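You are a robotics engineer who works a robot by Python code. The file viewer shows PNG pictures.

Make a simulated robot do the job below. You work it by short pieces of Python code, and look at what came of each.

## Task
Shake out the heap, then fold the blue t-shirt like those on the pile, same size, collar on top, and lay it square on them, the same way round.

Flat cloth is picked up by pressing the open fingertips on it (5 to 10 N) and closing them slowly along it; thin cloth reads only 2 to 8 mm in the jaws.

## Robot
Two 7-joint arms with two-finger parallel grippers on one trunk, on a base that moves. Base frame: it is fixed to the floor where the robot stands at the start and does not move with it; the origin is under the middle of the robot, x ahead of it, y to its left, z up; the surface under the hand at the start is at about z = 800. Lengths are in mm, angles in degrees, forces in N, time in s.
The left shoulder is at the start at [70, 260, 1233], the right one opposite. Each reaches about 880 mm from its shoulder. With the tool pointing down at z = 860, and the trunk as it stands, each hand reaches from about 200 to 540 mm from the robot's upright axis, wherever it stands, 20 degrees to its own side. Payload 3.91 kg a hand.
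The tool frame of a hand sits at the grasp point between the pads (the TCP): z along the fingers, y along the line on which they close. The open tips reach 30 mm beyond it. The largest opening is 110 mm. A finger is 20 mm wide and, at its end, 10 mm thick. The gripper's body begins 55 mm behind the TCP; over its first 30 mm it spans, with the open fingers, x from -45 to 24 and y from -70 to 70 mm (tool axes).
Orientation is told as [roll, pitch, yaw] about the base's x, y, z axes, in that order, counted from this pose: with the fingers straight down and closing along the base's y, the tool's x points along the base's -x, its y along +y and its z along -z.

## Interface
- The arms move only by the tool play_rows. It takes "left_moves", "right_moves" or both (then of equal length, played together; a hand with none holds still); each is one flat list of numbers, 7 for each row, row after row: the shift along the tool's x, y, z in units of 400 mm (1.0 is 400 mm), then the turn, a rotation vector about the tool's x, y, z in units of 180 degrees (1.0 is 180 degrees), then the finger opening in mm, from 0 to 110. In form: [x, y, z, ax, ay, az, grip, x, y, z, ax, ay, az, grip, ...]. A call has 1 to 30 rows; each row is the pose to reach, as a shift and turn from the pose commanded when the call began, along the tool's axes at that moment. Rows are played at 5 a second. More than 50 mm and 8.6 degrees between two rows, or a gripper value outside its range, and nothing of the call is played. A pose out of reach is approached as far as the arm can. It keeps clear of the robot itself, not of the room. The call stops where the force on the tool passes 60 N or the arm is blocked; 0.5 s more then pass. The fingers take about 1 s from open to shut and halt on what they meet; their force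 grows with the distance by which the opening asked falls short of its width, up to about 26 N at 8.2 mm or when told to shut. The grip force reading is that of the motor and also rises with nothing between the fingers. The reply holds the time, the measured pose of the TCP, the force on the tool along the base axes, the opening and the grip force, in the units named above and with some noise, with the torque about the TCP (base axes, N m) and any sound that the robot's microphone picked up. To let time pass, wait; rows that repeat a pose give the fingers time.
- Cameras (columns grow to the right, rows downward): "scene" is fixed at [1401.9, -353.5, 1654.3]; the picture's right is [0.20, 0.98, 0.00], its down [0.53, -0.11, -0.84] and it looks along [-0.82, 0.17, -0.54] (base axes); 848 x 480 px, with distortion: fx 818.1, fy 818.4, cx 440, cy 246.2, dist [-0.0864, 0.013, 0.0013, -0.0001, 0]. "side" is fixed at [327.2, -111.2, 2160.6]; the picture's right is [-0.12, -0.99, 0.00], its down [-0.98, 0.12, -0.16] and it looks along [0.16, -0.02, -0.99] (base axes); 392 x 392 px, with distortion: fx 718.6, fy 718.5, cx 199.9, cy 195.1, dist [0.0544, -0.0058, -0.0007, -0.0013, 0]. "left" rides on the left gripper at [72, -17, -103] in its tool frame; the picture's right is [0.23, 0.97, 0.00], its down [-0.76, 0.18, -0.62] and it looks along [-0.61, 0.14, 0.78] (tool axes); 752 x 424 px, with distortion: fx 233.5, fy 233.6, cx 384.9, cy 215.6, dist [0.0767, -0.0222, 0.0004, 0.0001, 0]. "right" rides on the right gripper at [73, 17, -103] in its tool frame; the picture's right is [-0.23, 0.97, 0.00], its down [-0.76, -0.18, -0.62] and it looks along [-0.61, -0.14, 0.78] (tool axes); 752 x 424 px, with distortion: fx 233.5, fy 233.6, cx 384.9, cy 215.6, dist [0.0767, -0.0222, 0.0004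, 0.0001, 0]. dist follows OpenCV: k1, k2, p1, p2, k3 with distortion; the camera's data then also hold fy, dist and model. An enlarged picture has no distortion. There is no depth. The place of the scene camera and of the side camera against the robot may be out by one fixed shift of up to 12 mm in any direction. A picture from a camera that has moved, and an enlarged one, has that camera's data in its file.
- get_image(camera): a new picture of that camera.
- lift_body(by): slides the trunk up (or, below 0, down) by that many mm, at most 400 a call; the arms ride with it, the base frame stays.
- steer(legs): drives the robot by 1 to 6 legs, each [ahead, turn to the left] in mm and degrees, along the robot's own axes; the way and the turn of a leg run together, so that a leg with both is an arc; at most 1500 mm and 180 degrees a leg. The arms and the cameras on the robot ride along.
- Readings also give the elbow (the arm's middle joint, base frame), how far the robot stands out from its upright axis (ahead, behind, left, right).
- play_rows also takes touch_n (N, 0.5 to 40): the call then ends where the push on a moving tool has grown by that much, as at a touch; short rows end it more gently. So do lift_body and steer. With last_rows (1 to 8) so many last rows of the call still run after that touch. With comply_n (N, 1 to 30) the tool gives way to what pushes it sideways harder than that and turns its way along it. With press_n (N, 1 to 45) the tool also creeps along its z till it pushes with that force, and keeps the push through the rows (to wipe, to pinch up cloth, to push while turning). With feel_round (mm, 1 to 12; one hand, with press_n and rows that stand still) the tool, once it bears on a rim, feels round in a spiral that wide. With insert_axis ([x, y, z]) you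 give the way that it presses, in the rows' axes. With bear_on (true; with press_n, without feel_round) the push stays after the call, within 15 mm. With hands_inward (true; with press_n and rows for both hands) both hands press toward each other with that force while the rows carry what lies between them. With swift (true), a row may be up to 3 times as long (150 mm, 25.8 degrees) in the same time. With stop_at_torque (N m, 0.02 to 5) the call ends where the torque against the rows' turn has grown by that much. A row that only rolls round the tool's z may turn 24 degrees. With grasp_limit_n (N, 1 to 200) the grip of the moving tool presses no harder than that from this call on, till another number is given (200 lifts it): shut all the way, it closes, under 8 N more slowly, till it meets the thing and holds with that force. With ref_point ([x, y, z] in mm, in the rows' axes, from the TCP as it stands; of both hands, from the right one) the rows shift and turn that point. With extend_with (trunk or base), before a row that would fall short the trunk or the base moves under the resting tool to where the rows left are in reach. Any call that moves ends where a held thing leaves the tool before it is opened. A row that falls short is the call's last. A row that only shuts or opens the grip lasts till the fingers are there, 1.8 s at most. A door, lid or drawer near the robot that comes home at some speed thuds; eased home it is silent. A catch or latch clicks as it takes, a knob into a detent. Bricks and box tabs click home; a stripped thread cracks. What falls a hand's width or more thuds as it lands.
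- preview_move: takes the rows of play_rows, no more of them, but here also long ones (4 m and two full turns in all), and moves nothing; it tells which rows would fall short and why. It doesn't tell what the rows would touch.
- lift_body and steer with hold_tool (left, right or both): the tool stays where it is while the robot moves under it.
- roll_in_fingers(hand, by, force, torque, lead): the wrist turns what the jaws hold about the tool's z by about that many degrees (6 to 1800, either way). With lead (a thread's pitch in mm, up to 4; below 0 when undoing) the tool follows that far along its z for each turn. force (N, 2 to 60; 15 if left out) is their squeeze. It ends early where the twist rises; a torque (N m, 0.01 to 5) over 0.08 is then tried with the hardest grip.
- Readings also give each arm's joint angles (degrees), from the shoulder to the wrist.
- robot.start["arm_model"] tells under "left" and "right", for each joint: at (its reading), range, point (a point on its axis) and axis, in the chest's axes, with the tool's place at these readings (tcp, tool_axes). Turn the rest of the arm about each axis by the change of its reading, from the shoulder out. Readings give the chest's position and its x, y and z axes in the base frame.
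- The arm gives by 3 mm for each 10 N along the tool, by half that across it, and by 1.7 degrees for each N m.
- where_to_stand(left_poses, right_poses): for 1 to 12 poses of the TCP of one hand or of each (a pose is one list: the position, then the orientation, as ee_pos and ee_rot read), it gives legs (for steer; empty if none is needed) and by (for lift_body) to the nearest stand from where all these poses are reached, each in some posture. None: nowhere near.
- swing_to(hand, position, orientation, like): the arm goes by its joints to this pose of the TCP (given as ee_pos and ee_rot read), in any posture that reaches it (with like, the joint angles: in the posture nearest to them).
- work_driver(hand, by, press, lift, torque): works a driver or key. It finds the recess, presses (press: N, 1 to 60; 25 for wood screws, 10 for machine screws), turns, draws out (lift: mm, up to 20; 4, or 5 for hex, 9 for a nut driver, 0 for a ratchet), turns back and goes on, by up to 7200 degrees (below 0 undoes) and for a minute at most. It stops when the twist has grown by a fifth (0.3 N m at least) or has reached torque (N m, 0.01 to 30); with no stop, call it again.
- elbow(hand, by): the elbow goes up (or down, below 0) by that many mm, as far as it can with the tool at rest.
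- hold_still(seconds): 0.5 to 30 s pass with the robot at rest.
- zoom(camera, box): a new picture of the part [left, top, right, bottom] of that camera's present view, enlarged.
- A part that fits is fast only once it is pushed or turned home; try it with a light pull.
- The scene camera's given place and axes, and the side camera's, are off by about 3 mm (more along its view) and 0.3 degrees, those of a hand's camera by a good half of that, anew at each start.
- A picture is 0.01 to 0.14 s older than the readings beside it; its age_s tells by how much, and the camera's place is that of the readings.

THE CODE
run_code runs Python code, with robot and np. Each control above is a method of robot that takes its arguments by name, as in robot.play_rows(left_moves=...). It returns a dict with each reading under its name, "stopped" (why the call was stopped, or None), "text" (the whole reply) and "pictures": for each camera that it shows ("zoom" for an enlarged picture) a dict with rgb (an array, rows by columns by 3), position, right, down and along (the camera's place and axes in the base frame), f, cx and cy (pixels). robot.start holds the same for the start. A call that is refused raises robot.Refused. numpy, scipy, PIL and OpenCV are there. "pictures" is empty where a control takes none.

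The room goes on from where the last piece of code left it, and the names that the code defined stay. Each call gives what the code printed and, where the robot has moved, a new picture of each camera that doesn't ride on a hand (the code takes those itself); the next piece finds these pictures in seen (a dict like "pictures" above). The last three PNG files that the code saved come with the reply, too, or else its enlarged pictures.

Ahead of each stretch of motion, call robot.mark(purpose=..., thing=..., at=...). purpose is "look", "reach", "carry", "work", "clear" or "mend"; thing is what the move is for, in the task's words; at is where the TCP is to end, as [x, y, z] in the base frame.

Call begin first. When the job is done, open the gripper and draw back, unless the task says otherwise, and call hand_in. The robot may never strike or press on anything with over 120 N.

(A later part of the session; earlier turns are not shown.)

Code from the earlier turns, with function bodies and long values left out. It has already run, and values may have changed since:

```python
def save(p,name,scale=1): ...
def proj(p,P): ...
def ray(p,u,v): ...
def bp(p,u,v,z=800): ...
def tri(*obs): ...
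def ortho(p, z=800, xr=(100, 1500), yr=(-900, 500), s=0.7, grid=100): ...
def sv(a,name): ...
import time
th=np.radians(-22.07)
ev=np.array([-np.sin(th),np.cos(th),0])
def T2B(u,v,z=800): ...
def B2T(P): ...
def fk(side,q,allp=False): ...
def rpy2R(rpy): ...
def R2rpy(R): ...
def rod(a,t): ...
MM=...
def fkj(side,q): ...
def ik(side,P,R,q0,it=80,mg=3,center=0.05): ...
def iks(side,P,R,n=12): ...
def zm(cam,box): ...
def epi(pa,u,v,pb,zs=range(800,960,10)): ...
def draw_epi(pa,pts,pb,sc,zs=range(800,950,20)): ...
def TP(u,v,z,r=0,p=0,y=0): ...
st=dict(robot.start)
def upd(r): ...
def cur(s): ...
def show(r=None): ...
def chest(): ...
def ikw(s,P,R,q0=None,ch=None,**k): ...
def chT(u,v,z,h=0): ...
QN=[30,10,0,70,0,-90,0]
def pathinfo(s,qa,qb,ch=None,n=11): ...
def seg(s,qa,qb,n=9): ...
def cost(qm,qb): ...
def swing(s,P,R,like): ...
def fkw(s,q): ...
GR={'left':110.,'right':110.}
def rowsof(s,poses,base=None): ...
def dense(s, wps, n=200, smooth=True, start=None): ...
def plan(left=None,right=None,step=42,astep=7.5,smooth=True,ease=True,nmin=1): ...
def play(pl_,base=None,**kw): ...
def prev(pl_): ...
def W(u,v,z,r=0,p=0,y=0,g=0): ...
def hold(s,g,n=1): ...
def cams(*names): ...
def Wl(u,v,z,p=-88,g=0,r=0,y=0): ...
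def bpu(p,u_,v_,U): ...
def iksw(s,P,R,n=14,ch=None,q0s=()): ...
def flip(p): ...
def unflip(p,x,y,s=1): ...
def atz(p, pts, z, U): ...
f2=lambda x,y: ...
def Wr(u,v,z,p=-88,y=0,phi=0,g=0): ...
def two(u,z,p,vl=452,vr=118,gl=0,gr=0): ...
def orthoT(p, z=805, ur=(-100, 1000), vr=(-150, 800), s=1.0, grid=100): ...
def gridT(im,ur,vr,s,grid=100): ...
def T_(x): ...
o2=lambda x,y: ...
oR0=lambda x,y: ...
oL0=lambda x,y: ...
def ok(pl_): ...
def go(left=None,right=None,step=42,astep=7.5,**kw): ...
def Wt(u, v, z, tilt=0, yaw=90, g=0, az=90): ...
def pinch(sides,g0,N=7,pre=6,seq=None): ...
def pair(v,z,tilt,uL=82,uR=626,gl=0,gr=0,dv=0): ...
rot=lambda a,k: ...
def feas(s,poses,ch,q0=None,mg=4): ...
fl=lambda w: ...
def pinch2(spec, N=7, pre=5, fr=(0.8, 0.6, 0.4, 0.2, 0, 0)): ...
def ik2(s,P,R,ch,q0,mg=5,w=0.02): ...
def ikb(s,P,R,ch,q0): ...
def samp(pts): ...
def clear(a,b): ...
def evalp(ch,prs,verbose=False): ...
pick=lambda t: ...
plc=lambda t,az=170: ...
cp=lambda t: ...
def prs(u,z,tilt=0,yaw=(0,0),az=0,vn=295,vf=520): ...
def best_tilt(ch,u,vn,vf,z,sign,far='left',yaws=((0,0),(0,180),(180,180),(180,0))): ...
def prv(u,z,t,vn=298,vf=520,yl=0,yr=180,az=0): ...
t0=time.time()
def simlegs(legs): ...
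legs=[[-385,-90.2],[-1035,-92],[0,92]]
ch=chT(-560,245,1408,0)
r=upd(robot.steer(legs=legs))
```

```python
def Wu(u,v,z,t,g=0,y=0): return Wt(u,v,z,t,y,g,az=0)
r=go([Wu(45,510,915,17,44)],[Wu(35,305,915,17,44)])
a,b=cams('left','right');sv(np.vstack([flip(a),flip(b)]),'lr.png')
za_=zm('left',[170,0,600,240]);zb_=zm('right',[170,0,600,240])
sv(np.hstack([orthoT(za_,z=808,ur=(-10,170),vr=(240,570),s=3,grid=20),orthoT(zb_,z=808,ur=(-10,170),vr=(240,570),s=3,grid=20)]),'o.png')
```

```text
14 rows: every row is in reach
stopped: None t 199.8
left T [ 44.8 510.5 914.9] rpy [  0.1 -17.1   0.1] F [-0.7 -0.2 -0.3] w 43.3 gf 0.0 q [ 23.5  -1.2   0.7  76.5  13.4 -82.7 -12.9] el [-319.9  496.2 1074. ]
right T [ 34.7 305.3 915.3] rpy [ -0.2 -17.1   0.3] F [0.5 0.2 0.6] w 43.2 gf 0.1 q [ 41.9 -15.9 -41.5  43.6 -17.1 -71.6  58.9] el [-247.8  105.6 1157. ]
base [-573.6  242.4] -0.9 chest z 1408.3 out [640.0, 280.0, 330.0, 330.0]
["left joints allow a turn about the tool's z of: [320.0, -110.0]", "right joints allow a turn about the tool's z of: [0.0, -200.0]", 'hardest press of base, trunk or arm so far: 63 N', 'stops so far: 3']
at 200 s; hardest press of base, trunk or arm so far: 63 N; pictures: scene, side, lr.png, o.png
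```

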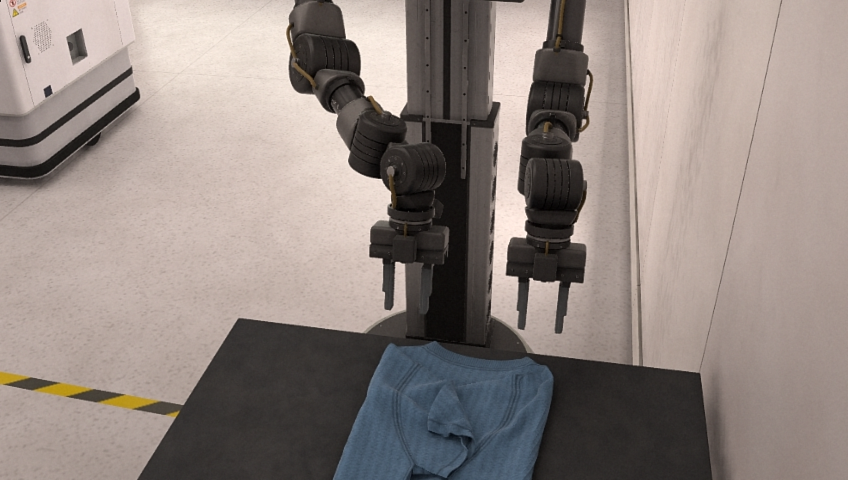

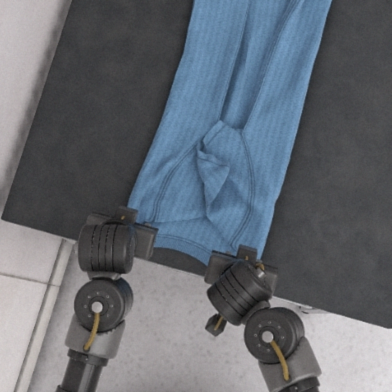

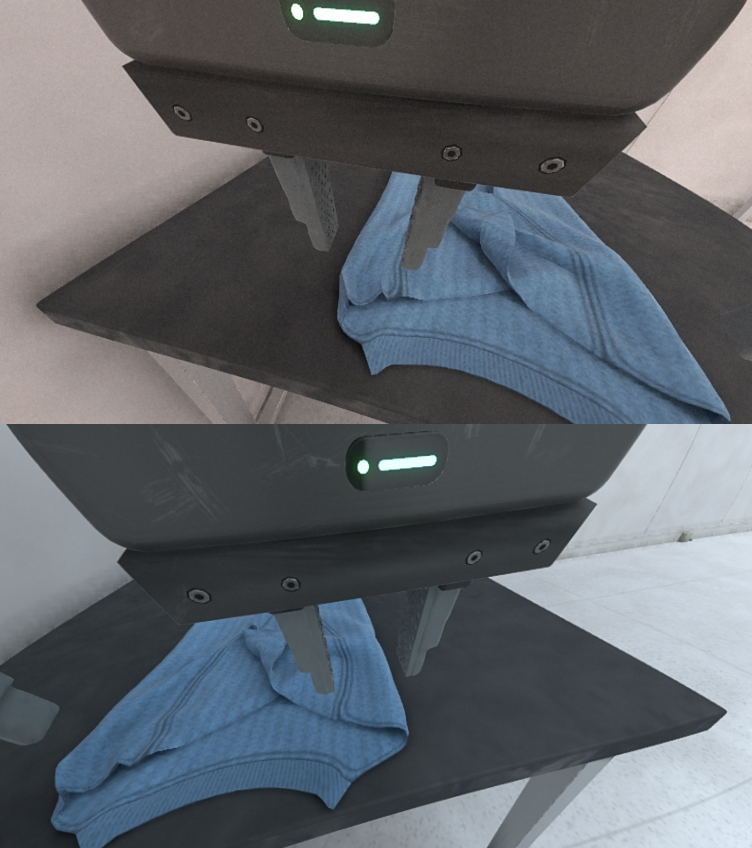

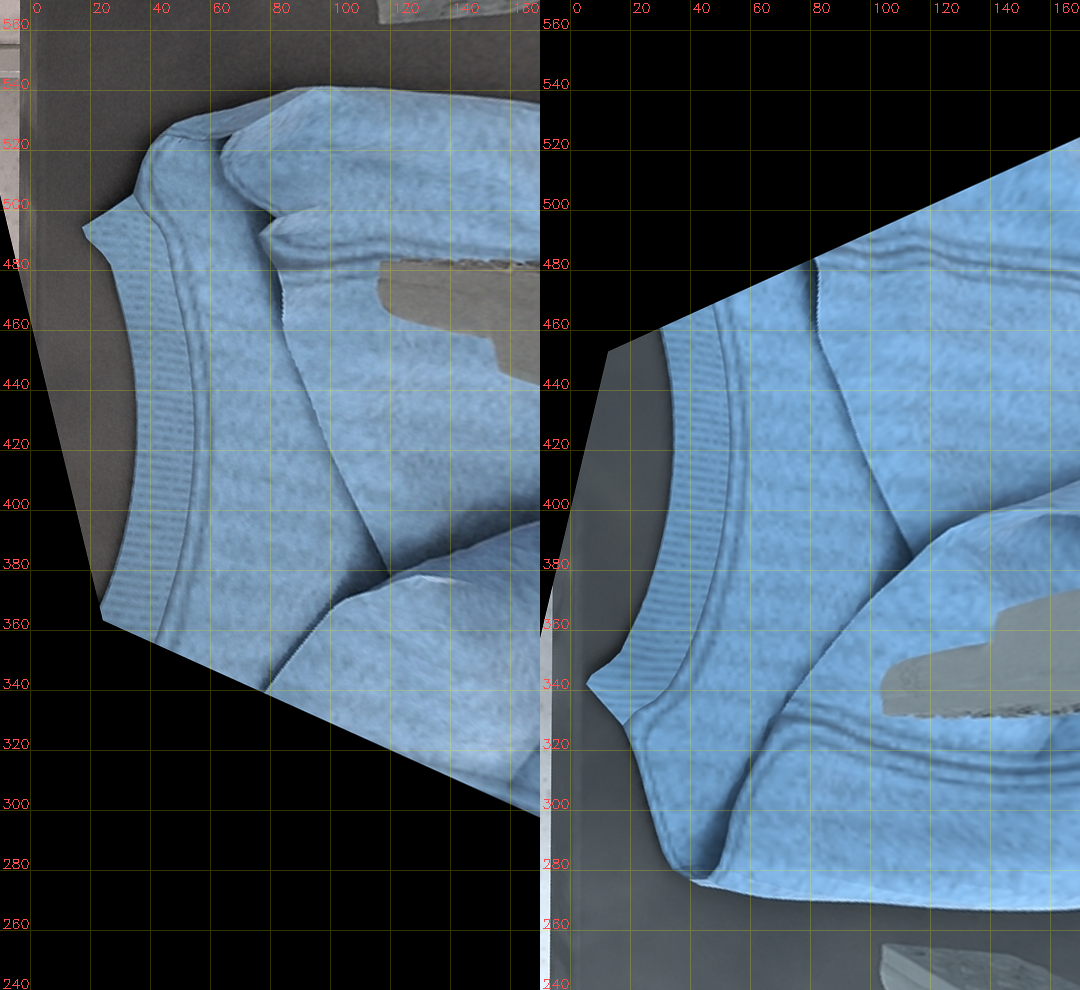

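```python
def pinch3(spec,N=7,pre=6,fr=(0.86,0.72,0.58,0.44,0.3,0.15,0,0),gend=6):
    a={}
    for s,(g0,d) in spec.items():
        P,R=cur(s);rows=[]
        for f in [1]*pre+list(fr):
            g=g0*f;sh=np.zeros(3) if d is None else R.T@d*(g0-max(g,gend))/2
            rows+=[*(sh/400),0,0,0,g]
        a[s+'_moves']=[float(x) for x in rows]
    ax=[float(x) for x in R.T@np.array([0,0,-1.])]
    kw={} if ax[2]>0.995 else dict(insert_axis=ax)
    r=upd(robot.play_rows(**a,press_n=N,**kw))
    for s in spec:GR[s]=0
    show(r);return r
r=go([Wu(60,508,875,38,46),Wu(66,508,843,45,46)],[Wu(48,300,875,38,46),Wu(54,300,843,45,46)],step=30)
if r is not None and r['stopped'] is None:
    r=pinch3({'left':(46,-ev*0.85),'right':(46,ev*0.85)},N=7,pre=7)
    a=zm('left',[230,60,540,260]);b=zm('right',[230,60,540,260]);sv(np.vstack([flip(a),flip(b)]),'lr.png')
    k2=zm('scene',[340,290,570,440]);save(k2,'b.png',1.5)
```

```text
5 rows: every row is in reach
stopped: None t 201.9
left T [ 66.4 508.1 843.3] rpy [ -0.1 -44.8   0.1] F [-2.3  0.2 -0.5] w 46.3 gf 0.0 q [ 16.1  -6.8  13.7  67.   -0.2 -37.3 -14.4] el [-366.2  466.6 1055. ]
right T [ 54.  300.8 842.4] rpy [  0.1 -44.8  -0.4] F [0.1 0.7 0.3] w 46.1 gf 0.1 q [ 42.5 -16.2 -84.7  26.6   5.  -42.1  81.2] el [-262.6  118.  1149. ]
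base [-573.6  242.4] -0.9 chest z 1408.3 out [660.0, 280.0, 320.0, 330.0]
["left joints allow a turn about the tool's z of: [310.0, -10.0]", "right joints allow a turn about the tool's z of: [0.0, -60.0]", 'hardest press of base, trunk or arm so far: 63 N', 'stops so far: 3']
stopped: stopped in row 4 (right hand): the arm was blocked (upper arm on the robot's body); the commanded pose is now the measured one t 203.0
left T [ 66.6 509.  838.2] rpy [ -0.1 -44.8   0.2] F [-2.5  0.4 -0.3] w 45.4 gf 0.0 q [ 16.4  -6.6  13.8  65.6  -0.4 -36.3 -14.3] el [-364.7  468.3 1055. ]
right T [ 55.  299.4 838.4] rpy [  0.  -44.8  -0.4] F [0.4 0.6 0.6] w 46.1 gf 0.0 q [ 42.5 -17.4 -84.7  23.4   5.  -40.1  81.4] el [-264.7  125.8 1151. ]
base [-573.6  242.4] -0.9 chest z 1408.3 out [660.0, 280.0, 330.0, 330.0]
["left joints allow a turn about the tool's z of: [310.0, -10.0]", "right joints allow a turn about the tool's z of: [0.0, -70.0]", 'the right upper arm leant on something, up to 27 N', 'hardest press of base, trunk or arm so far: 63 N', 'stops so far: 4', "stopped in row 4 (right hand): the arm was blocked (upper arm on the robot's body); the commanded pose is now the measured one"]
at 203 s; hardest press of base, trunk or arm so far: 63 N; pictures: scene, side, lr.png, b.png
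```

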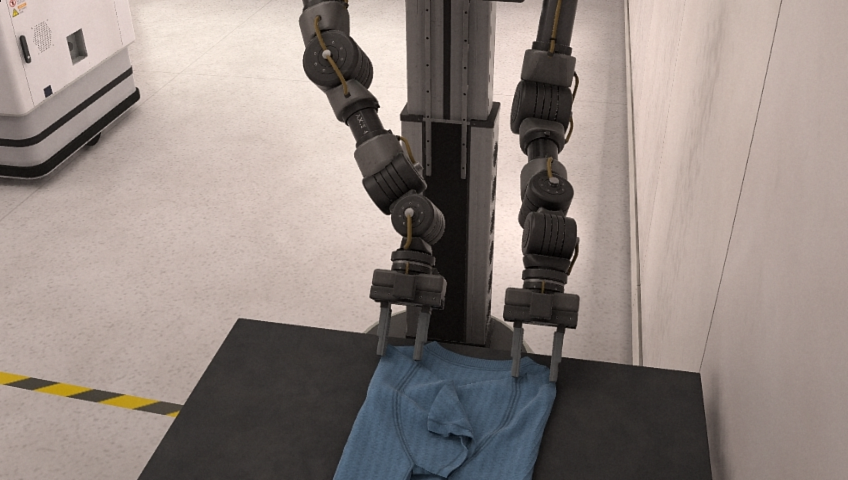

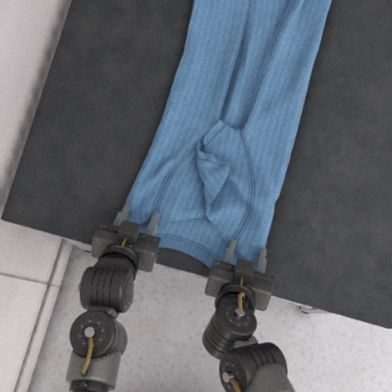

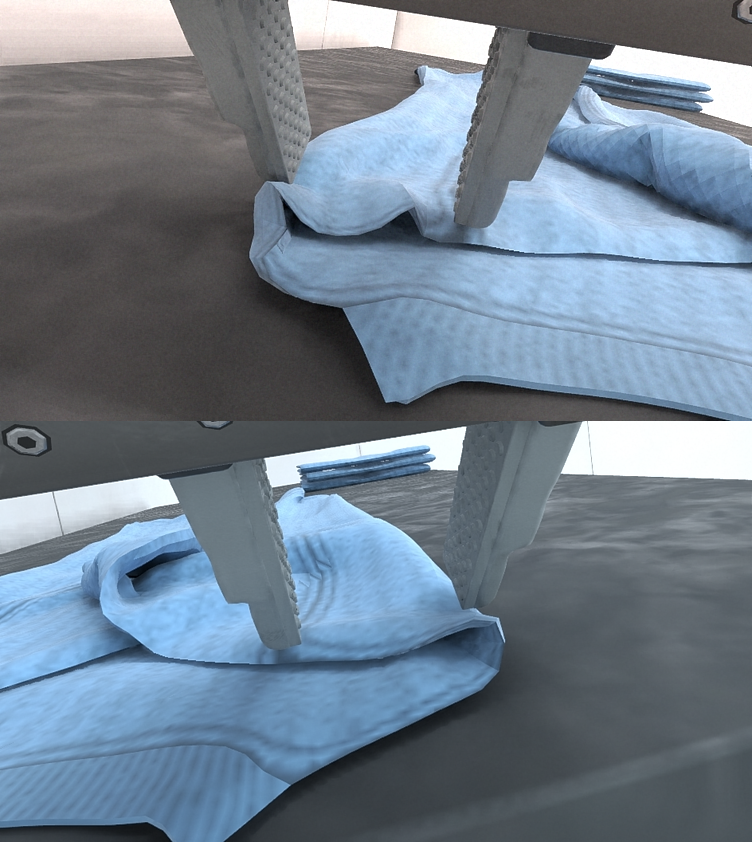

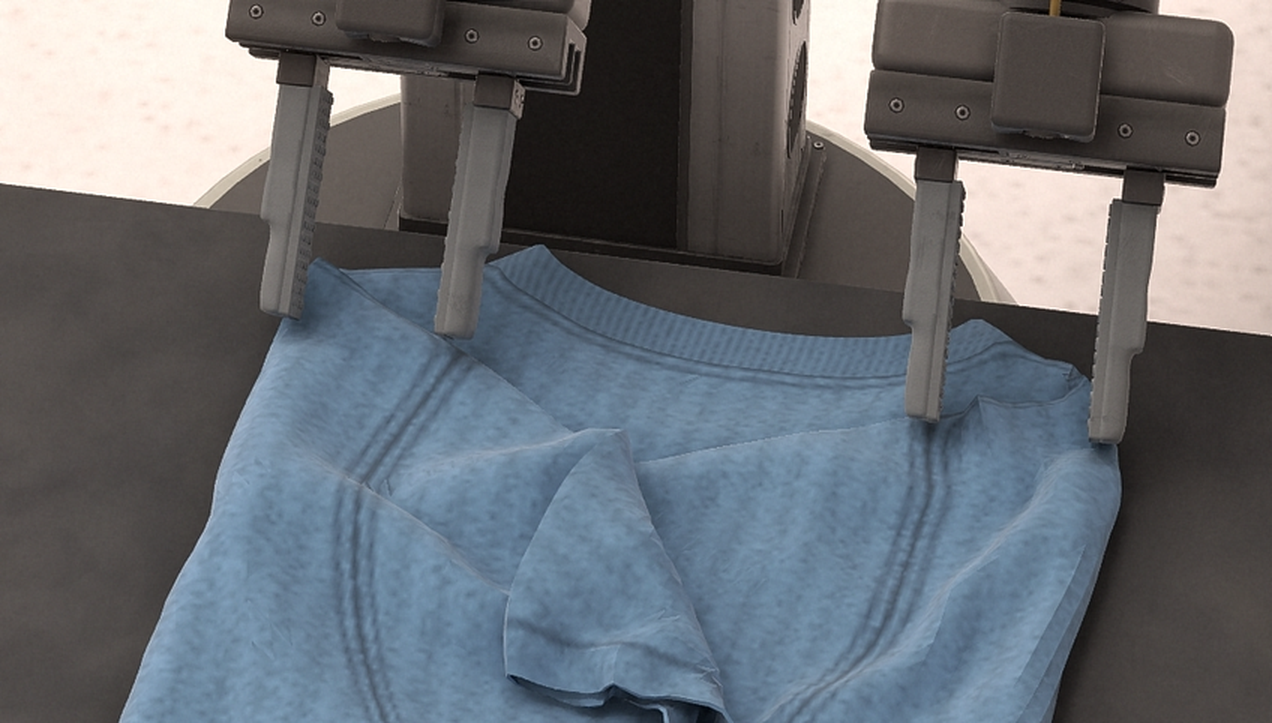

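```python
MM['right']['rg'][1,0]=-16;MM['left']['rg'][1,0]=-16
for h in(-0.9,8):
 for cz in(1330,1280,1230):
  print('h',h,'cz',cz)
  ch=chT(-573.6,242.4,cz,h)
  evalp(ch,[prv(60,832,45,318,490,0,0),prv(50,cz-330,30,318,490,0,0)],True)
  ch=chT(-240,242.4+333*np.sin(np.radians(h)),cz,h)
  evalp(ch,[prv(235,865,-30,318,490,0,0),prv(235,865,-45,318,490,0,0),prv(230,838,0,305,505,0,0)],True)
```

```text
h -0.9 cz 1330
   (0, 0, 56) [ 17.5  18.3 -26.7  82.5  -2.8 -50.3  34.7] [ 47.  -11.  -83.   45.8  -1.3 -56.3  83.6] [-362.5  604.9  991.6] [-236.5   79.5 1083.4]
   (0, 5, 63) [ 25.4   1.7  -4.1 102.    7.2 -97.4  -2.1] [ 72.2 -11.  -76.4  57.5 -74.7 -50.  143.7] [-309.2  507.7 1001.8] [-155.9   77.6 1225.3]
   (0, 116, 128) [  83.    15.6 -135.1   67.6  -61.2   34.9  142.9] [  22.8  -11.   -49.8   80.7   42.8 -110.     8. ] [ 200.   571.5 1263.2] [-12.2  69.  999.5]
   (13, 160, 126) [  75.6    4.8 -142.    41.5  -79.    55.3  119.8] [  21.1  -11.   -46.4   79.5   40.9 -110.     6.6] [ 194.7  503.5 1212.3] [-20.6  67.9 995.3]
   (0, 37, 104) [  81.8   31.1 -128.5   95.9  -47.9  -11.   153.9] [ 20.5 -11.  -48.6  80.1  14.1 -97.4  34.6] [ 166.8  665.9 1262.8] [-24.9  68.8 993.6]
h -0.9 cz 1280
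   (0, 0, 56) [ 18.4  19.9 -24.4  90.9  -9.1 -58.5  39. ] [ 45.3  -8.1 -74.7  58.2   4.  -65.4  70.6] [-357.5  616.1  947.2] [-237.5   59.8 1025.3]
   (0, 5, 63) [ 25.4   1.7  -4.1 102.    7.2 -97.4  -2.1] [ 72.2 -11.  -76.4  57.5 -74.7 -50.  143.7] [-309.2  507.7  951.8] [-155.9   77.6 1175.3]
   (0, 124, 118) [  91.6   16.8 -139.5   77.4  -56.9   37.8  149.3] [  23.8  -11.   -50.3   85.1   41.6 -110.    11.2] [ 203.8  580.8 1266.9] [ -6.5  69.1 952.4]
   (6, 170, 131) [  82.9    7.2 -142.    51.8  -79.    56.6  123.7] [  22.   -11.   -47.5   84.1   41.1 -110.     9.4] [ 206.1  518.7 1208.9] [-15.7  68.2 947.6]
   (0, 29, 105) [  92.6   29.5 -137.2  103.5  -44.5   -7.4  160.8] [  28.5  -11.   -59.1   82.1   48.5 -110.    11. ] [ 176.9  658.9 1273. ] [ 16.1  71.4 965.7]
h -0.9 cz 1230
   (0, 0, 56) [ 17.2  13.  -12.5  97.9 -12.6 -67.5  29.5] [ 46.7  -6.4 -70.7  67.1   0.9 -73.   69.3] [-360.1  578.3  885.5] [-228.4   48.   981.9]
   (0, 5, 63) [ 25.4   1.7  -4.1 102.    7.2 -97.4  -2.1] [ 72.2 -11.  -76.4  57.5 -74.7 -50.  143.7] [-309.2  507.7  901.8] [-155.9   77.6 1125.3]
   (0, 139, 111) [  99.3   17.6 -142.    84.4  -55.    40.7  153. ] [  25.   -11.   -50.7   89.9   40.6 -110.    14.4] [ 201.   586.6 1265.1] [  0.1  69.1 905.9]
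   (3, 185, 124) [  90.     9.2 -142.    60.7  -79.    58.2  127. ] [  23.1  -11.   -48.5   89.1   41.4 -110.    12.5] [ 211.1  531.8 1205.5] [-10.   68.5 900.5]
   (0, 34, 104) [ 101.9   28.4 -142.   109.5  -43.    -3.8  165.3] [  28.1  -11.   -55.    88.4   36.1 -110.    20.5] [ 175.9  654.4 1276.9] [ 15.6  70.3 915.1]
h 8 cz 1330
   (0, 0, 56) [ 27.4  13.6 -39.8  72.8  -4.8 -47.1  39.6] [ 42.7   1.  -77.   60.5   7.  -64.4  76.6] [-359.5  606.  1010.6] [-212.    54.3 1056.3]
   (0, 0, 56) [ 30.6  -3.9 -11.2  92.5   3.7 -93.3   0.7] [ 39.9  -5.1 -41.8  83.1   0.5 -96.7  48.3] [-320.4  508.6 1020.9] [-219.9   84.1 1057.2]
   (10, 72, 73) [  55.4   -7.1   14.9    7.   -79.  -110.    77.9] [  23.3  -11.   -28.6   72.3   32.9 -110.     6.4] [ 122.1  563.  1141.2] [  22.6  150.7 1002.4]
   (17, 117, 91) [  55.6   -9.6    6.4    7.   -30.9 -110.    34.3] [  25.   -11.   -25.3   65.7   32.9 -110.     2.5] [ 123.6  542.4 1144.2] [  32.9  150.6 1007.5]
   (0, 0, 84) [  15.7   -3.   -16.7   89.6    6.2 -105.6    3. ] [  15.8   -7.5  -28.6   87.4    4.5 -104.9   33.1] [-73.6 545.8 974.8] [-16.8 122.3 978.5]
h 8 cz 1280
   (0, 0, 56) [ 26.8  13.5 -34.   81.6  -9.3 -55.7  38.5] [ 44.3   3.7 -73.6  70.7   3.1 -72.4  76.4] [-361.8  607.2  959.7] [-200.2   37.6 1014.6]
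   (0, 0, 56) [ 30.6  -3.9 -11.2  92.5   3.7 -93.3   0.7] [ 39.9  -5.1 -41.8  83.1   0.5 -96.7  48.3] [-320.4  508.6  970.9] [-219.9   84.1 1007.2]
   (44, 99, 63) [  58.4   -7.6   15.6    7.   -79.  -110.    78.1] [  22.3  -11.   -28.2   80.1   28.3 -110.    12.2] [ 131.4  561.4 1108.3] [ 17.  149.7 949.4]
   (53, 142, 76) [  58.7  -10.8    4.8    7.   -23.1 -110.    27.5] [  24.1  -11.   -26.9   73.3   32.3 -110.     6.4] [ 133.2  535.3 1113. ] [ 27.6 150.6 954.8]
   (14, 12, 88) [  15.8   -4.1  -14.1   97.     0.  -110.     6.7] [  16.    -8.3  -26.7   94.7   -0.  -110.    35.9] [-72.3 540.5 925.5] [-15.9 127.  929.9]
h 8 cz 1230
   (0, 0, 56) [ 25.3   9.2 -24.1  88.8 -12.2 -64.5  31.2] [ 45.    4.7 -68.4  78.5   0.3 -79.4  73.8] [-362.9  583.5  902.8] [-194.1   30.8  970. ]
   (0, 0, 56) [ 30.6  -3.9 -11.2  92.5   3.7 -93.3   0.7] [ 39.9  -5.1 -41.8  83.1   0.5 -96.7  48.3] [-320.4  508.6  920.9] [-219.9   84.1  957.2]
   (79, 127, 60) [  61.8   -8.2   16.     7.   -75.9 -110.    75.6] [  21.1  -11.   -28.    88.8   24.5 -110.    17.4] [ 140.9  558.9 1078.5] [ 10.1 148.7 896. ]
   (88, 169, 71) [  62.   -11.     5.9    7.   -22.8 -110.    27.3] [  22.8  -11.   -27.9   82.5   30.7 -110.    11.5] [ 142.1  535.6 1082.6] [ 19.5 149.9 900.7]
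   (43, 41, 90) [  15.2   -3.9  -14.2  104.2    0.  -110.     6.7] [  15.6   -8.1  -26.8  101.8   -0.  -110.    35.9] [-75.8 540.9 874.2] [-18.5 125.1 878.5]
at 203 s; hardest press of base, trunk or arm so far: 63 N; pictures: none, as the robot has not moved
```

```python
def bt(ch,u,z,vn,vf,tilts,q0=None):
    out=[]
    for s,v in(('left',vf),('right',vn)):
        q=QN;best=None
        for t in tilts:
            P,R,_=Wu(u,v,z,t);q2,e,pts=ik2(s,P,R,ch,q)
            if e<2: best=(t,q2.round(),B2T(pts[1]).round());q=q2
        out.append(best)
    return out
for h in(10,15,20):
  for cz in(1420,1360):
    print('h',h,'cz',cz,evalp(chT(-573.6,242.4,cz,h),[prv(60,832,45,318,490,0,0),prv(50,cz-370,30,318,490,0,0)]))
    for d in(220,280,335):
        ch=chT(-573.6+d*np.cos(np.radians(h)),242.4+d*np.sin(np.radians(h)),cz,h)
        print('    d',d,bt(ch,230,865,318,490,(0,-10,-20,-30,-40)))
```

```text
h 10 cz 1420 [(0, 0, 56), (0, 0, 56)]
    d 220 [(0, array([ 40.,  -9., -13.,  36.,  -6., -77.,  12.]), array([ -62.,  527., 1156.])), (0, array([ 35., -11., -17.,  44.,  -8., -81.,  39.]), array([ -24.,  158., 1135.]))]
    d 280 [(-20, array([ 47., -11.,  -9.,  19., -17., -87.,  21.]), array([  28.,  535., 1191.])), (-20, array([ 43., -11.,  -4.,  26., -42., -88.,  63.]), array([  73.,  168., 1167.]))]
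    d 335 [(-30, array([  42.,  -11.,   -4.,   26.,  -30., -100.,   33.]), array([  58.,  543., 1163.])), (-10, array([  18.,  -11.,  -19.,   71.,    8., -100.,   24.]), array([  -5.,  162., 1078.]))]
h 10 cz 1360 [(0, 0, 56), (0, 0, 56)]
    d 220 [(-10, array([ 46., -11.,  -9.,  36.,  -7., -92.,  11.]), array([ -38.,  523., 1123.])), (-10, array([ 46., -11.,  -5.,  35., -46., -91.,  68.]), array([  26.,  160., 1123.]))]
    d 280 [(-10, array([  31.,  -10.,  -15.,   62.,    3., -104.,    4.]), array([ -46.,  527., 1059.])), (0, array([  23.,   -9.,  -22.,   76.,    3., -101.,   31.]), array([ -29.,  148., 1028.]))]
    d 335 [(-40, array([  54.,  -11.,    5.,    7.,  -41., -105.,   44.]), array([ 106.,  556., 1167.])), (0, array([  15.,   -7.,  -27.,   88.,    5., -105.,   33.]), array([ -16.,  135., 1006.]))]
h 15 cz 1420 [(0, 0, 56), (0, 0, 56)]
    d 220 [None, (-20, array([ 53.,  -9.,   2.,   8.,  -4., -80.,  25.]), array([  65.,  203., 1219.]))]
    d 280 [(0, array([ 34., -11., -22.,  46., -24., -81.,  33.]), array([ -57.,  564., 1132.])), (-30, array([  37.,  -10.,    3.,   37.,    3., -103.,   19.]), array([  56.,  209., 1141.]))]
    d 335 [(-10, array([ 39., -11., -21.,  36., -60., -83.,  67.]), array([  18.,  584., 1152.])), (-20, array([  19.,   -9.,   -7.,   70.,    6., -108.,   19.]), array([  11.,  195., 1076.]))]
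h 15 cz 1360 [(0, 0, 56), (0, 0, 56)]
    d 220 [None, (-30, array([ 54.,  -9.,   7.,  15.,  -1., -97.,  23.]), array([  71.,  204., 1167.]))]
    d 280 [(0, array([ 39., -11., -15.,  49., -60., -89.,  63.]), array([ -36.,  573., 1090.])), (-10, array([  23.,   -8.,  -11.,   76.,    7., -109.,   22.]), array([ -15.,  181., 1027.]))]
    d 335 [(0, array([  22.,  -11.,  -27.,   77.,    3., -101.,   11.]), array([ -72.,  559., 1027.])), (0, array([  11.,   -2.,  -20.,   95.,    7., -107.,   29.]), array([-23., 147., 995.]))]
h 20 cz 1420 [(2, 0, 56), (0, 0, 56)]
    d 220 [None, (-20, array([ 38.,  -5.,   5.,  39.,   1., -96.,  19.]), array([  20.,  212., 1142.]))]
    d 280 [None, (-40, array([  41.,   -4.,   11.,   28.,    4., -107.,   13.]), array([  91.,  230., 1154.]))]
    d 335 [None, (-40, array([ 45.,   4.,  19.,   7., -73., -96.,  83.]), array([ 180.,  200., 1176.]))]
h 20 cz 1360 [(0, 0, 56), (0, 0, 56)]
    d 220 [None, (-30, array([  44.,   -5.,    2.,   37.,   19., -110.,    4.]), array([  43.,  224., 1109.]))]
    d 280 [None, (-40, array([  52.,    3.,   29.,    7.,  -66., -108.,   78.]), array([ 150.,  193., 1148.]))]
    d 335 [None, (0, array([   7.,    1.,  -13.,  101.,    9., -108.,   24.]), array([-31., 163., 989.]))]
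at 203 s; hardest press of base, trunk or arm so far: 63 N; pictures: none, as the robot has not moved
```

```python
robot.mark(purpose='mend',thing='room for the right arm at the shoulders of the blue t-shirt',at=list(T2B(45,300,850)))
r=go([Wu(55,508,856,52,46)],[Wu(42,294,860,52,46)],step=20)
if r is not None and r['stopped'] is None:
    r=upd(robot.steer(legs=[[0,12]],hold_tool='both'));show(r)
```

```text
2 rows: every row is in reach
stopped: None t 204.2
left T [ 54.4 507.3 856.5] rpy [  0.2 -52.2  -0. ] F [-3.  -0.1 -0.6] w 46.4 gf 0.1 q [ 11.6  -7.6  14.3  72.2  -3.4 -31.  -13.5] el [-394.7  462.6 1046. ]
right T [ 41.5 295.2 860.5] rpy [  0.1 -52.2  -0.3] F [0.4 0.4 0.8] w 45.8 gf 0.2 q [ 41.  -10.  -92.2  41.1  16.8 -49.7  78.8] el [-265.2   79.2 1130. ]
base [-573.6  242.4] -0.9 chest z 1408.3 out [650.0, 280.0, 320.0, 330.0]
["left joints allow a turn about the tool's z of: [300.0, -10.0]", "right joints allow a turn about the tool's z of: [40.0, -140.0]", 'the right upper arm leant on something, up to 17 N', 'hardest press of base, trunk or arm so far: 63 N', 'stops so far: 4']
stopped: None t 206.0
left T [ 55.1 506.2 856.8] rpy [  0.2 -52.2  -0. ] F [-3.   0.4 -0.8] w 46.4 gf 0.0 q [ 14.5  -9.3  10.8  67.7  -2.1 -29.7 -15.3] el [-392.9  463.3 1053. ]
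right T [ 42.1 294.2 860.5] rpy [ -0.1 -52.    0.3] F [0.4 0.5 0.9] w 45.8 gf 0.1 q [ 40.4  -3.6 -90.8  49.   19.7 -53.8  77.2] el [-248.2   61.2 1122. ]
base [-574.8  244.2] 3.6 chest z 1408.3 out [670.0, 280.0, 330.0, 320.0]
['hardest press of base, trunk or arm so far: 63 N', 'stops so far: 4', 'cut short: leg 1']
at 206 s; hardest press of base, trunk or arm so far: 63 N; pictures: scene, side
```

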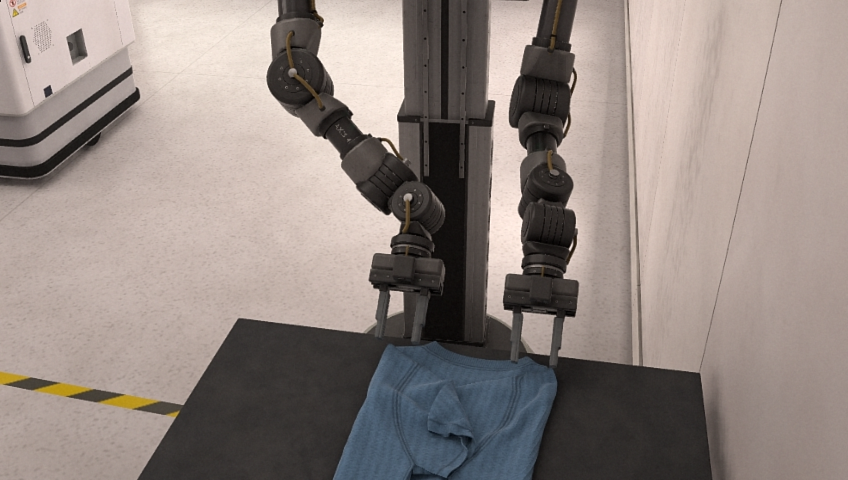

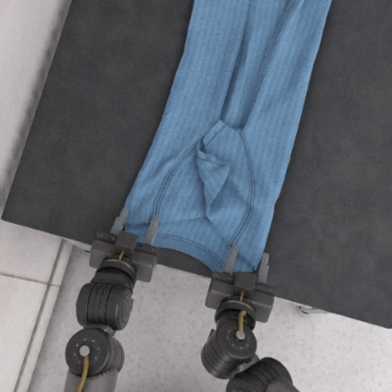

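```python
r=upd(robot.elbow(hand='left',by=12));show(r)
ch=chest()
for s,w in(('left',Wu(66,490,829,55)),('right',Wu(54,318,829,55))):
    q,e,pts=ikw(s,w[0],w[1],center=0);print(s,q,round(e,1))
```

```text
stopped: None t 207.4
left T [ 55.2 507.  856.3] rpy [  0.3 -52.1   0.1] F [-2.6  0.3 -0.2] w 46.4 gf 0.1 q [ 17.6  11.5 -28.6  67.5   6.  -30.7  24.5] el [-384.1  580.2 1060. ]
right T [ 42.3 294.5 860.2] rpy [ -0.1 -52.    0.3] F [0.3 0.5 1.2] w 45.8 gf 0.1 q [ 40.4  -3.6 -90.8  49.   19.7 -53.8  77.2] el [-248.2   61.2 1122. ]
base [-574.8  244.2] 3.6 chest z 1408.4 out [670.0, 280.0, 400.0, 320.0]
['hardest press of base, trunk or arm so far: 63 N', 'stops so far: 4']
left [ 20.2   7.7 -30.5  56.    9.4 -20.4  23.9] 0.1
right [  46.5  -13.  -113.2   28.4    2.8  -50.1  103.2] 46.7
at 207 s; hardest press of base, trunk or arm so far: 63 N; pictures: scene, side
```

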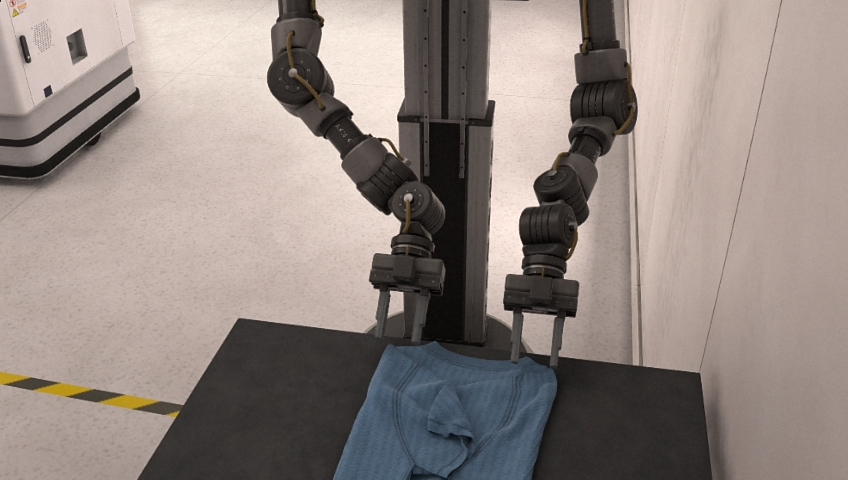

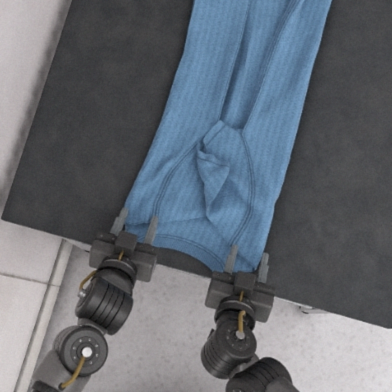

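```python
r=upd(robot.steer(legs=[[0,7.5]],hold_tool='both'));show(r)
good=True
for s,w in(('left',Wu(62,490,829,55)),('right',Wu(50,318,829,55))):
    q,e,pts=ik2(s,w[0],w[1],chest(),st[s+'_joint angles'],w=0.001);print(s,q,round(e,1));good&=(e<2 and q[1]>-9)
if good:
    robot.mark(purpose='reach',thing='blue t-shirt: both shoulders, for the cross fold',at=list(T2B(50,300,830)))
    r=go([Wu(62,508,837,55,46)],[Wu(50,300,837,55,46)],step=15)
```

```text
stopped: None t 209.6
left T [ 55.4 506.  856.5] rpy [  0.4 -52.2  -0. ] F [-3.3 -0.2 -0.3] w 46.4 gf 0.0 q [ 23.5   4.4 -32.2  58.    4.6 -27.3  21.2] el [-384.2  561.8 1072. ]
right T [ 42.5 294.2 860.6] rpy [  0.1 -51.8   0.2] F [0.3 0.5 0.1] w 45.8 gf 0.0 q [ 38.8   5.8 -88.8  59.4  25.2 -59.5  75.3] el [-219.1   42.8 1113. ]
base [-574.3  249.8] 10.8 chest z 1408.4 out [700.0, 280.0, 350.0, 340.0]
['hardest press of base, trunk or arm so far: 63 N', 'stops so far: 4']
left [ 27.8   3.2 -43.3  45.4   9.4 -17.3  30.6] 0.0
right [ 40.7  -3.2 -97.9  40.3  19.7 -52.7  90.4] 0.0
3 rows: every row is in reach
stopped: None t 211.3
left T [ 61.5 507.7 836.8] rpy [  0.1 -54.9   0.1] F [-3.3 -0.2 -0.1] w 46.4 gf 0.1 q [ 25.1   2.8 -32.5  49.2   5.8 -18.1  21.3] el [-372.9  552.4 1077. ]
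right T [ 50.  298.9 836. ] rpy [ -0.1 -54.9   0.3] F [-0.1  0.3  0.7] w 45.8 gf 0.0 q [ 37.9   0.7 -91.4  46.7  27.1 -52.4  78.1] el [-231.9   74.3 1109. ]
base [-574.3  249.8] 10.8 chest z 1408.4 out [710.0, 280.0, 340.0, 320.0]
["left joints allow a turn about the tool's z of: [300.0, -80.0]", "right joints allow a turn about the tool's z of: [100.0, -350.0]", 'hardest press of base, trunk or arm so far: 63 N', 'stops so far: 4']
at 211 s; hardest press of base, trunk or arm so far: 63 N; pictures: scene, side
```

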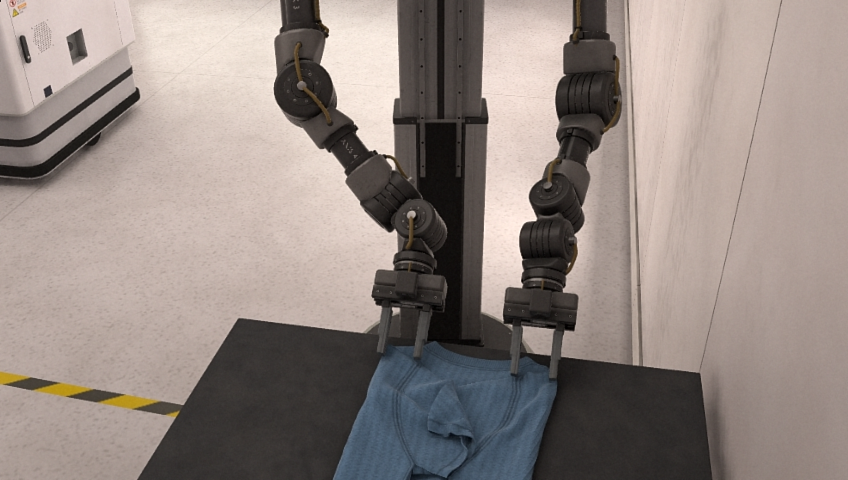

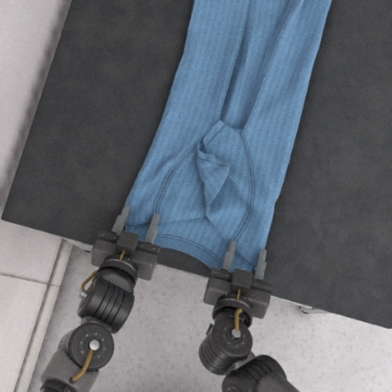

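```python
r=pinch3({'left':(46,-ev*0.85),'right':(46,ev*0.85)},N=7,pre=10)
a=zm('left',[230,60,540,260]);b=zm('right',[230,60,540,260]);sv(np.vstack([flip(a),flip(b)]),'lr.png')
k2=zm('scene',[340,290,570,440]);save(k2,'b.png',1.5)
```

```text
stopped: None t 219.9
left T [ 62.3 491.1 828.9] rpy [  0.3 -55.8  -0.1] F [-2.5  0.6  7.1] w 7.9 gf 6.5 q [ 25.9   0.2 -33.1  44.5   7.9 -14.7  20.6] el [-365.2  536.1 1080. ]
right T [ 49.4 316.1 828.3] rpy [ -0.3 -55.5  -0. ] F [ 0.4 -0.7  6.8] w 8.1 gf 6.4 q [ 37.5  -4.7 -91.1  37.2  26.2 -48.9  79.9] el [-242.7  108.8 1111. ]
base [-574.3  249.8] 10.8 chest z 1408.4 out [700.0, 280.0, 330.0, 320.0]
["left joints allow a turn about the tool's z of: [300.0, -70.0]", "right joints allow a turn about the tool's z of: [70.0, -340.0]", 'hardest press of base, trunk or arm so far: 63 N', 'stops so far: 4']
at 220 s; hardest press of base, trunk or arm so far: 63 N; pictures: scene, side, lr.png, b.png
```

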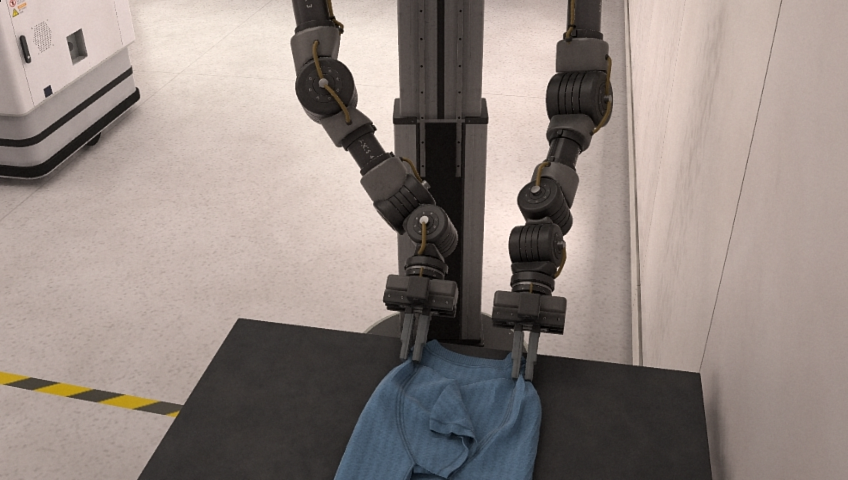

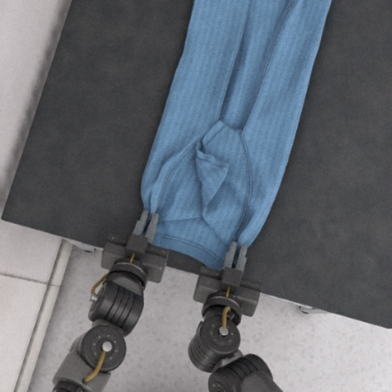

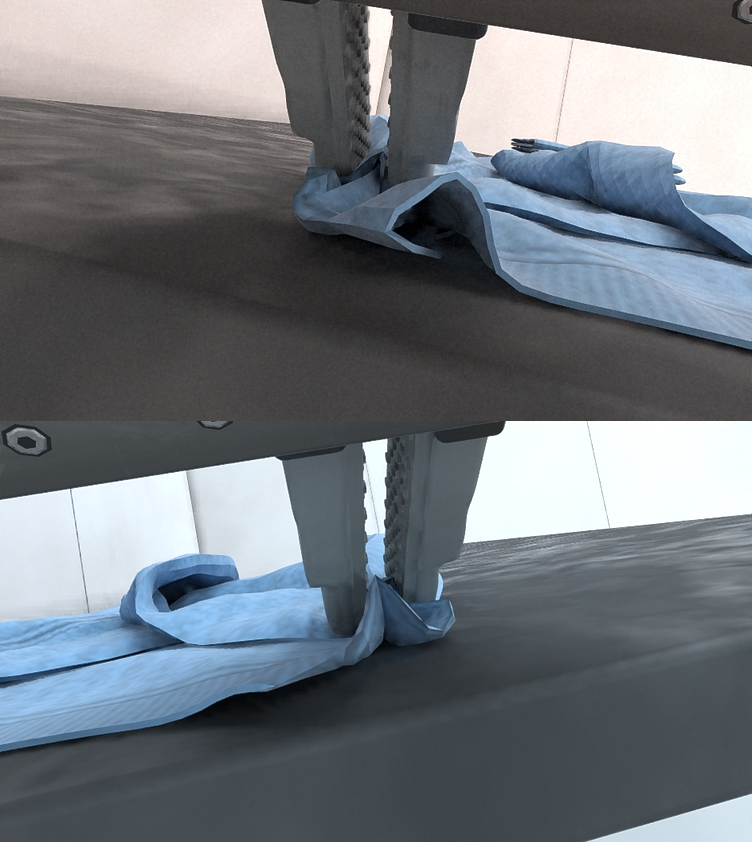

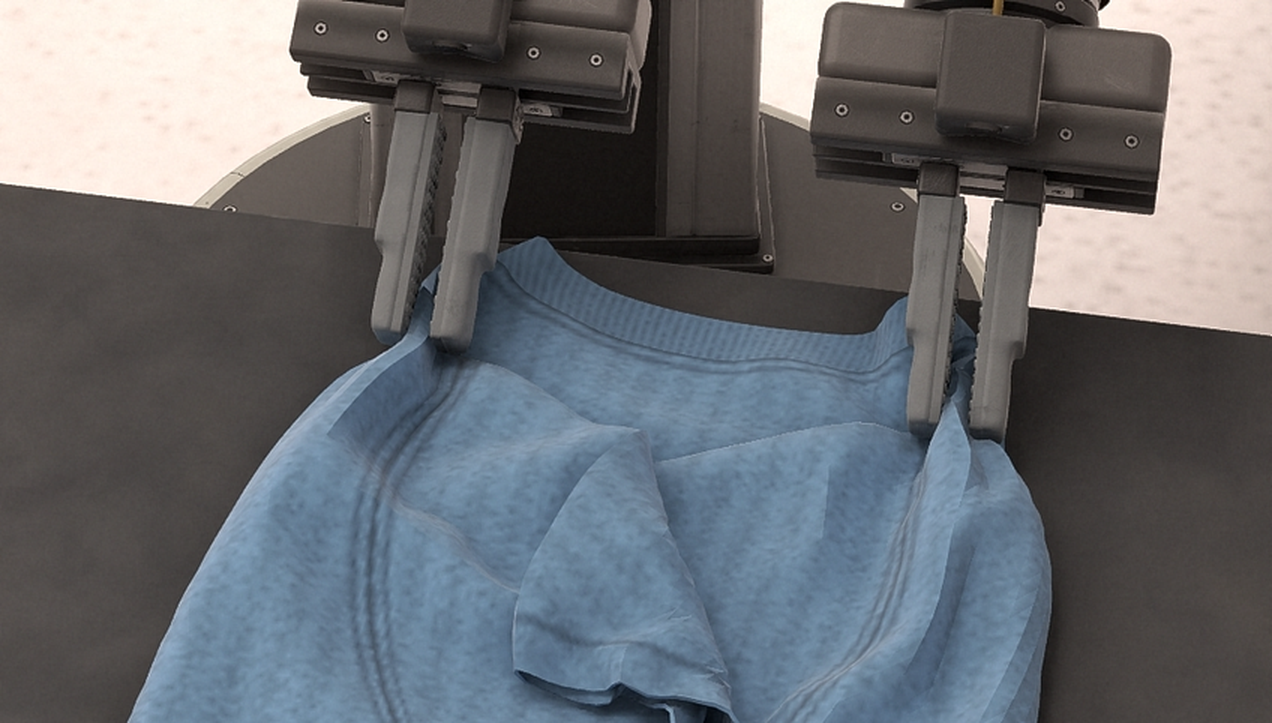

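```python
import inspect
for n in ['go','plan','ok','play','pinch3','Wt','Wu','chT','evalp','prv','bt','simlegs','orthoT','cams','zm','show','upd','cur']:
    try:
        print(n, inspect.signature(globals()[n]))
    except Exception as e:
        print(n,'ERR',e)
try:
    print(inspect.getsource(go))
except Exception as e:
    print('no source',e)
print({k:(v if k not in('text','pictures') else '') for k,v in st.items()})
P=cams('scene','side','left','right')
print(type(P))
```

```text
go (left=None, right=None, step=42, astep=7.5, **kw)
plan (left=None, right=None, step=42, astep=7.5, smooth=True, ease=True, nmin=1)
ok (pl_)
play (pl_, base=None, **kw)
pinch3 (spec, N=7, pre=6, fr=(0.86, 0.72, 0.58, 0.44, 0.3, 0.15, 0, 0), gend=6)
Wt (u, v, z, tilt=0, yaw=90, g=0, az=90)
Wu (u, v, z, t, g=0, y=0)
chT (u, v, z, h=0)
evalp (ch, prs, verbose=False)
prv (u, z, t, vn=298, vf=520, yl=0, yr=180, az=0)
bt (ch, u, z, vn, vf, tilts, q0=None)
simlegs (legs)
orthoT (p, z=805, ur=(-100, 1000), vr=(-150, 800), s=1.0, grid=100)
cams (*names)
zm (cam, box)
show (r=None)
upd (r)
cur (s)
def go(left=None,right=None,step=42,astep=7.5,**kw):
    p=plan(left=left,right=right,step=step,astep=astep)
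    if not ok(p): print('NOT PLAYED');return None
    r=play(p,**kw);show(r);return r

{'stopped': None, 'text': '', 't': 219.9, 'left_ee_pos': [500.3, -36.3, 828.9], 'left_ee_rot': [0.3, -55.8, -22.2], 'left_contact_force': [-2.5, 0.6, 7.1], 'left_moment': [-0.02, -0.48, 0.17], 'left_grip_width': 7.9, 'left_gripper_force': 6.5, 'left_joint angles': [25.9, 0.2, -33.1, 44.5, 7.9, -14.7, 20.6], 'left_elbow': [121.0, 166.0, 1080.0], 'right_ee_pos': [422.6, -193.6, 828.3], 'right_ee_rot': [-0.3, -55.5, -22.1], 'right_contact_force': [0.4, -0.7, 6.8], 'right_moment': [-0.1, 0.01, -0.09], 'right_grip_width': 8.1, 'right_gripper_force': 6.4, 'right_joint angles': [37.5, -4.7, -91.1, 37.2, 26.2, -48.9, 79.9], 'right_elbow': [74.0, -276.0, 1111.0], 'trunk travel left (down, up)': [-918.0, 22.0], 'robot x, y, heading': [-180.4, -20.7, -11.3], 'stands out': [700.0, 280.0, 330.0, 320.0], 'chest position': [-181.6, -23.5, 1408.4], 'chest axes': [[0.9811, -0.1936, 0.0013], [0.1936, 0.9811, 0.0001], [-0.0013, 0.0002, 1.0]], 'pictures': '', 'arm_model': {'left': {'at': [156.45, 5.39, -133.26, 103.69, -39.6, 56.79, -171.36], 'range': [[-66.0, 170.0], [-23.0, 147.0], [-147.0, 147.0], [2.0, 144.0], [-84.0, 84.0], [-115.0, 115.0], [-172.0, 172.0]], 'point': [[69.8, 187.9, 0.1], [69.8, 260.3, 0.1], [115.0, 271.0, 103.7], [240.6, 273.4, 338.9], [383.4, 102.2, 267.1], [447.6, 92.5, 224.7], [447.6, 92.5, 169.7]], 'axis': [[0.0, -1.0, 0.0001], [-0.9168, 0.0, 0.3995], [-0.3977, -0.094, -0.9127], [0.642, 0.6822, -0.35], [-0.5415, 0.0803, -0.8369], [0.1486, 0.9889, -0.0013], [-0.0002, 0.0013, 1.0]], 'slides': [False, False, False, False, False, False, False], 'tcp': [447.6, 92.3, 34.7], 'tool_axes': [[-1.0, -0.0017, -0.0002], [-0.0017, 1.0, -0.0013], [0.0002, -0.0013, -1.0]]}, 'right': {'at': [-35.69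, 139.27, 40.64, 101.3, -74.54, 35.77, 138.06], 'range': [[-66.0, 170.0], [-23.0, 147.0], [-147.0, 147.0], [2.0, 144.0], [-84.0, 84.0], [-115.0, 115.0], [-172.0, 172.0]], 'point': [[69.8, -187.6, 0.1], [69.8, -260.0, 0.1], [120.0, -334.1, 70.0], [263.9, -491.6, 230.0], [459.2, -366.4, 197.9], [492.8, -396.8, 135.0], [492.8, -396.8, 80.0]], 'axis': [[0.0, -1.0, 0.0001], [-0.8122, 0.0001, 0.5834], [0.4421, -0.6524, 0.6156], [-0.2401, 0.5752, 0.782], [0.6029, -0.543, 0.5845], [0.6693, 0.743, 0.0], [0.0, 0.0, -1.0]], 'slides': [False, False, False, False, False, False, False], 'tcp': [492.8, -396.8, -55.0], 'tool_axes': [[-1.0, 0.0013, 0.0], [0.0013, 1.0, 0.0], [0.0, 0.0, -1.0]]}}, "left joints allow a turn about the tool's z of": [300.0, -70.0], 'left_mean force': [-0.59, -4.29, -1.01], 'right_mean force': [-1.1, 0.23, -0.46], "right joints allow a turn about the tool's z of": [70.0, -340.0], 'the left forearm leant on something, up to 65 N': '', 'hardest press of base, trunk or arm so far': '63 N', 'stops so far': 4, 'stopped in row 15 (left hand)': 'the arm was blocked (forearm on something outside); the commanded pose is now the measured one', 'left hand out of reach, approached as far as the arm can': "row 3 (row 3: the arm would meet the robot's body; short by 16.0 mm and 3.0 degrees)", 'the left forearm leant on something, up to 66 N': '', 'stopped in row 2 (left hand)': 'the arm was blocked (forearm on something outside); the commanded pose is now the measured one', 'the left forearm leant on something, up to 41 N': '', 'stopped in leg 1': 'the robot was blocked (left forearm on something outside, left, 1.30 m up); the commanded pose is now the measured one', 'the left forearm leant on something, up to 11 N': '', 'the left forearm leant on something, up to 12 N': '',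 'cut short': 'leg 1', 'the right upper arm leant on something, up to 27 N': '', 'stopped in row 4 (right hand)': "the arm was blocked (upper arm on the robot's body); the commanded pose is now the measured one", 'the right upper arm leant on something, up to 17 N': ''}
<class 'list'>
at 220 s; hardest press of base, trunk or arm so far: 63 N; pictures: none, as the robot has not moved
```

```python
sc,sd,cl,cr=P
save(sc,'a.png',1.5)
sv(np.vstack([cl['rgb'],cr['rgb']]),'b.png')
sv(orthoT(sd,805,(-100,700),(100,700),1.3,50),'c.png')
```

```text
at 220 s; hardest press of base, trunk or arm so far: 63 N; pictures: a.png, b.png, c.png
```

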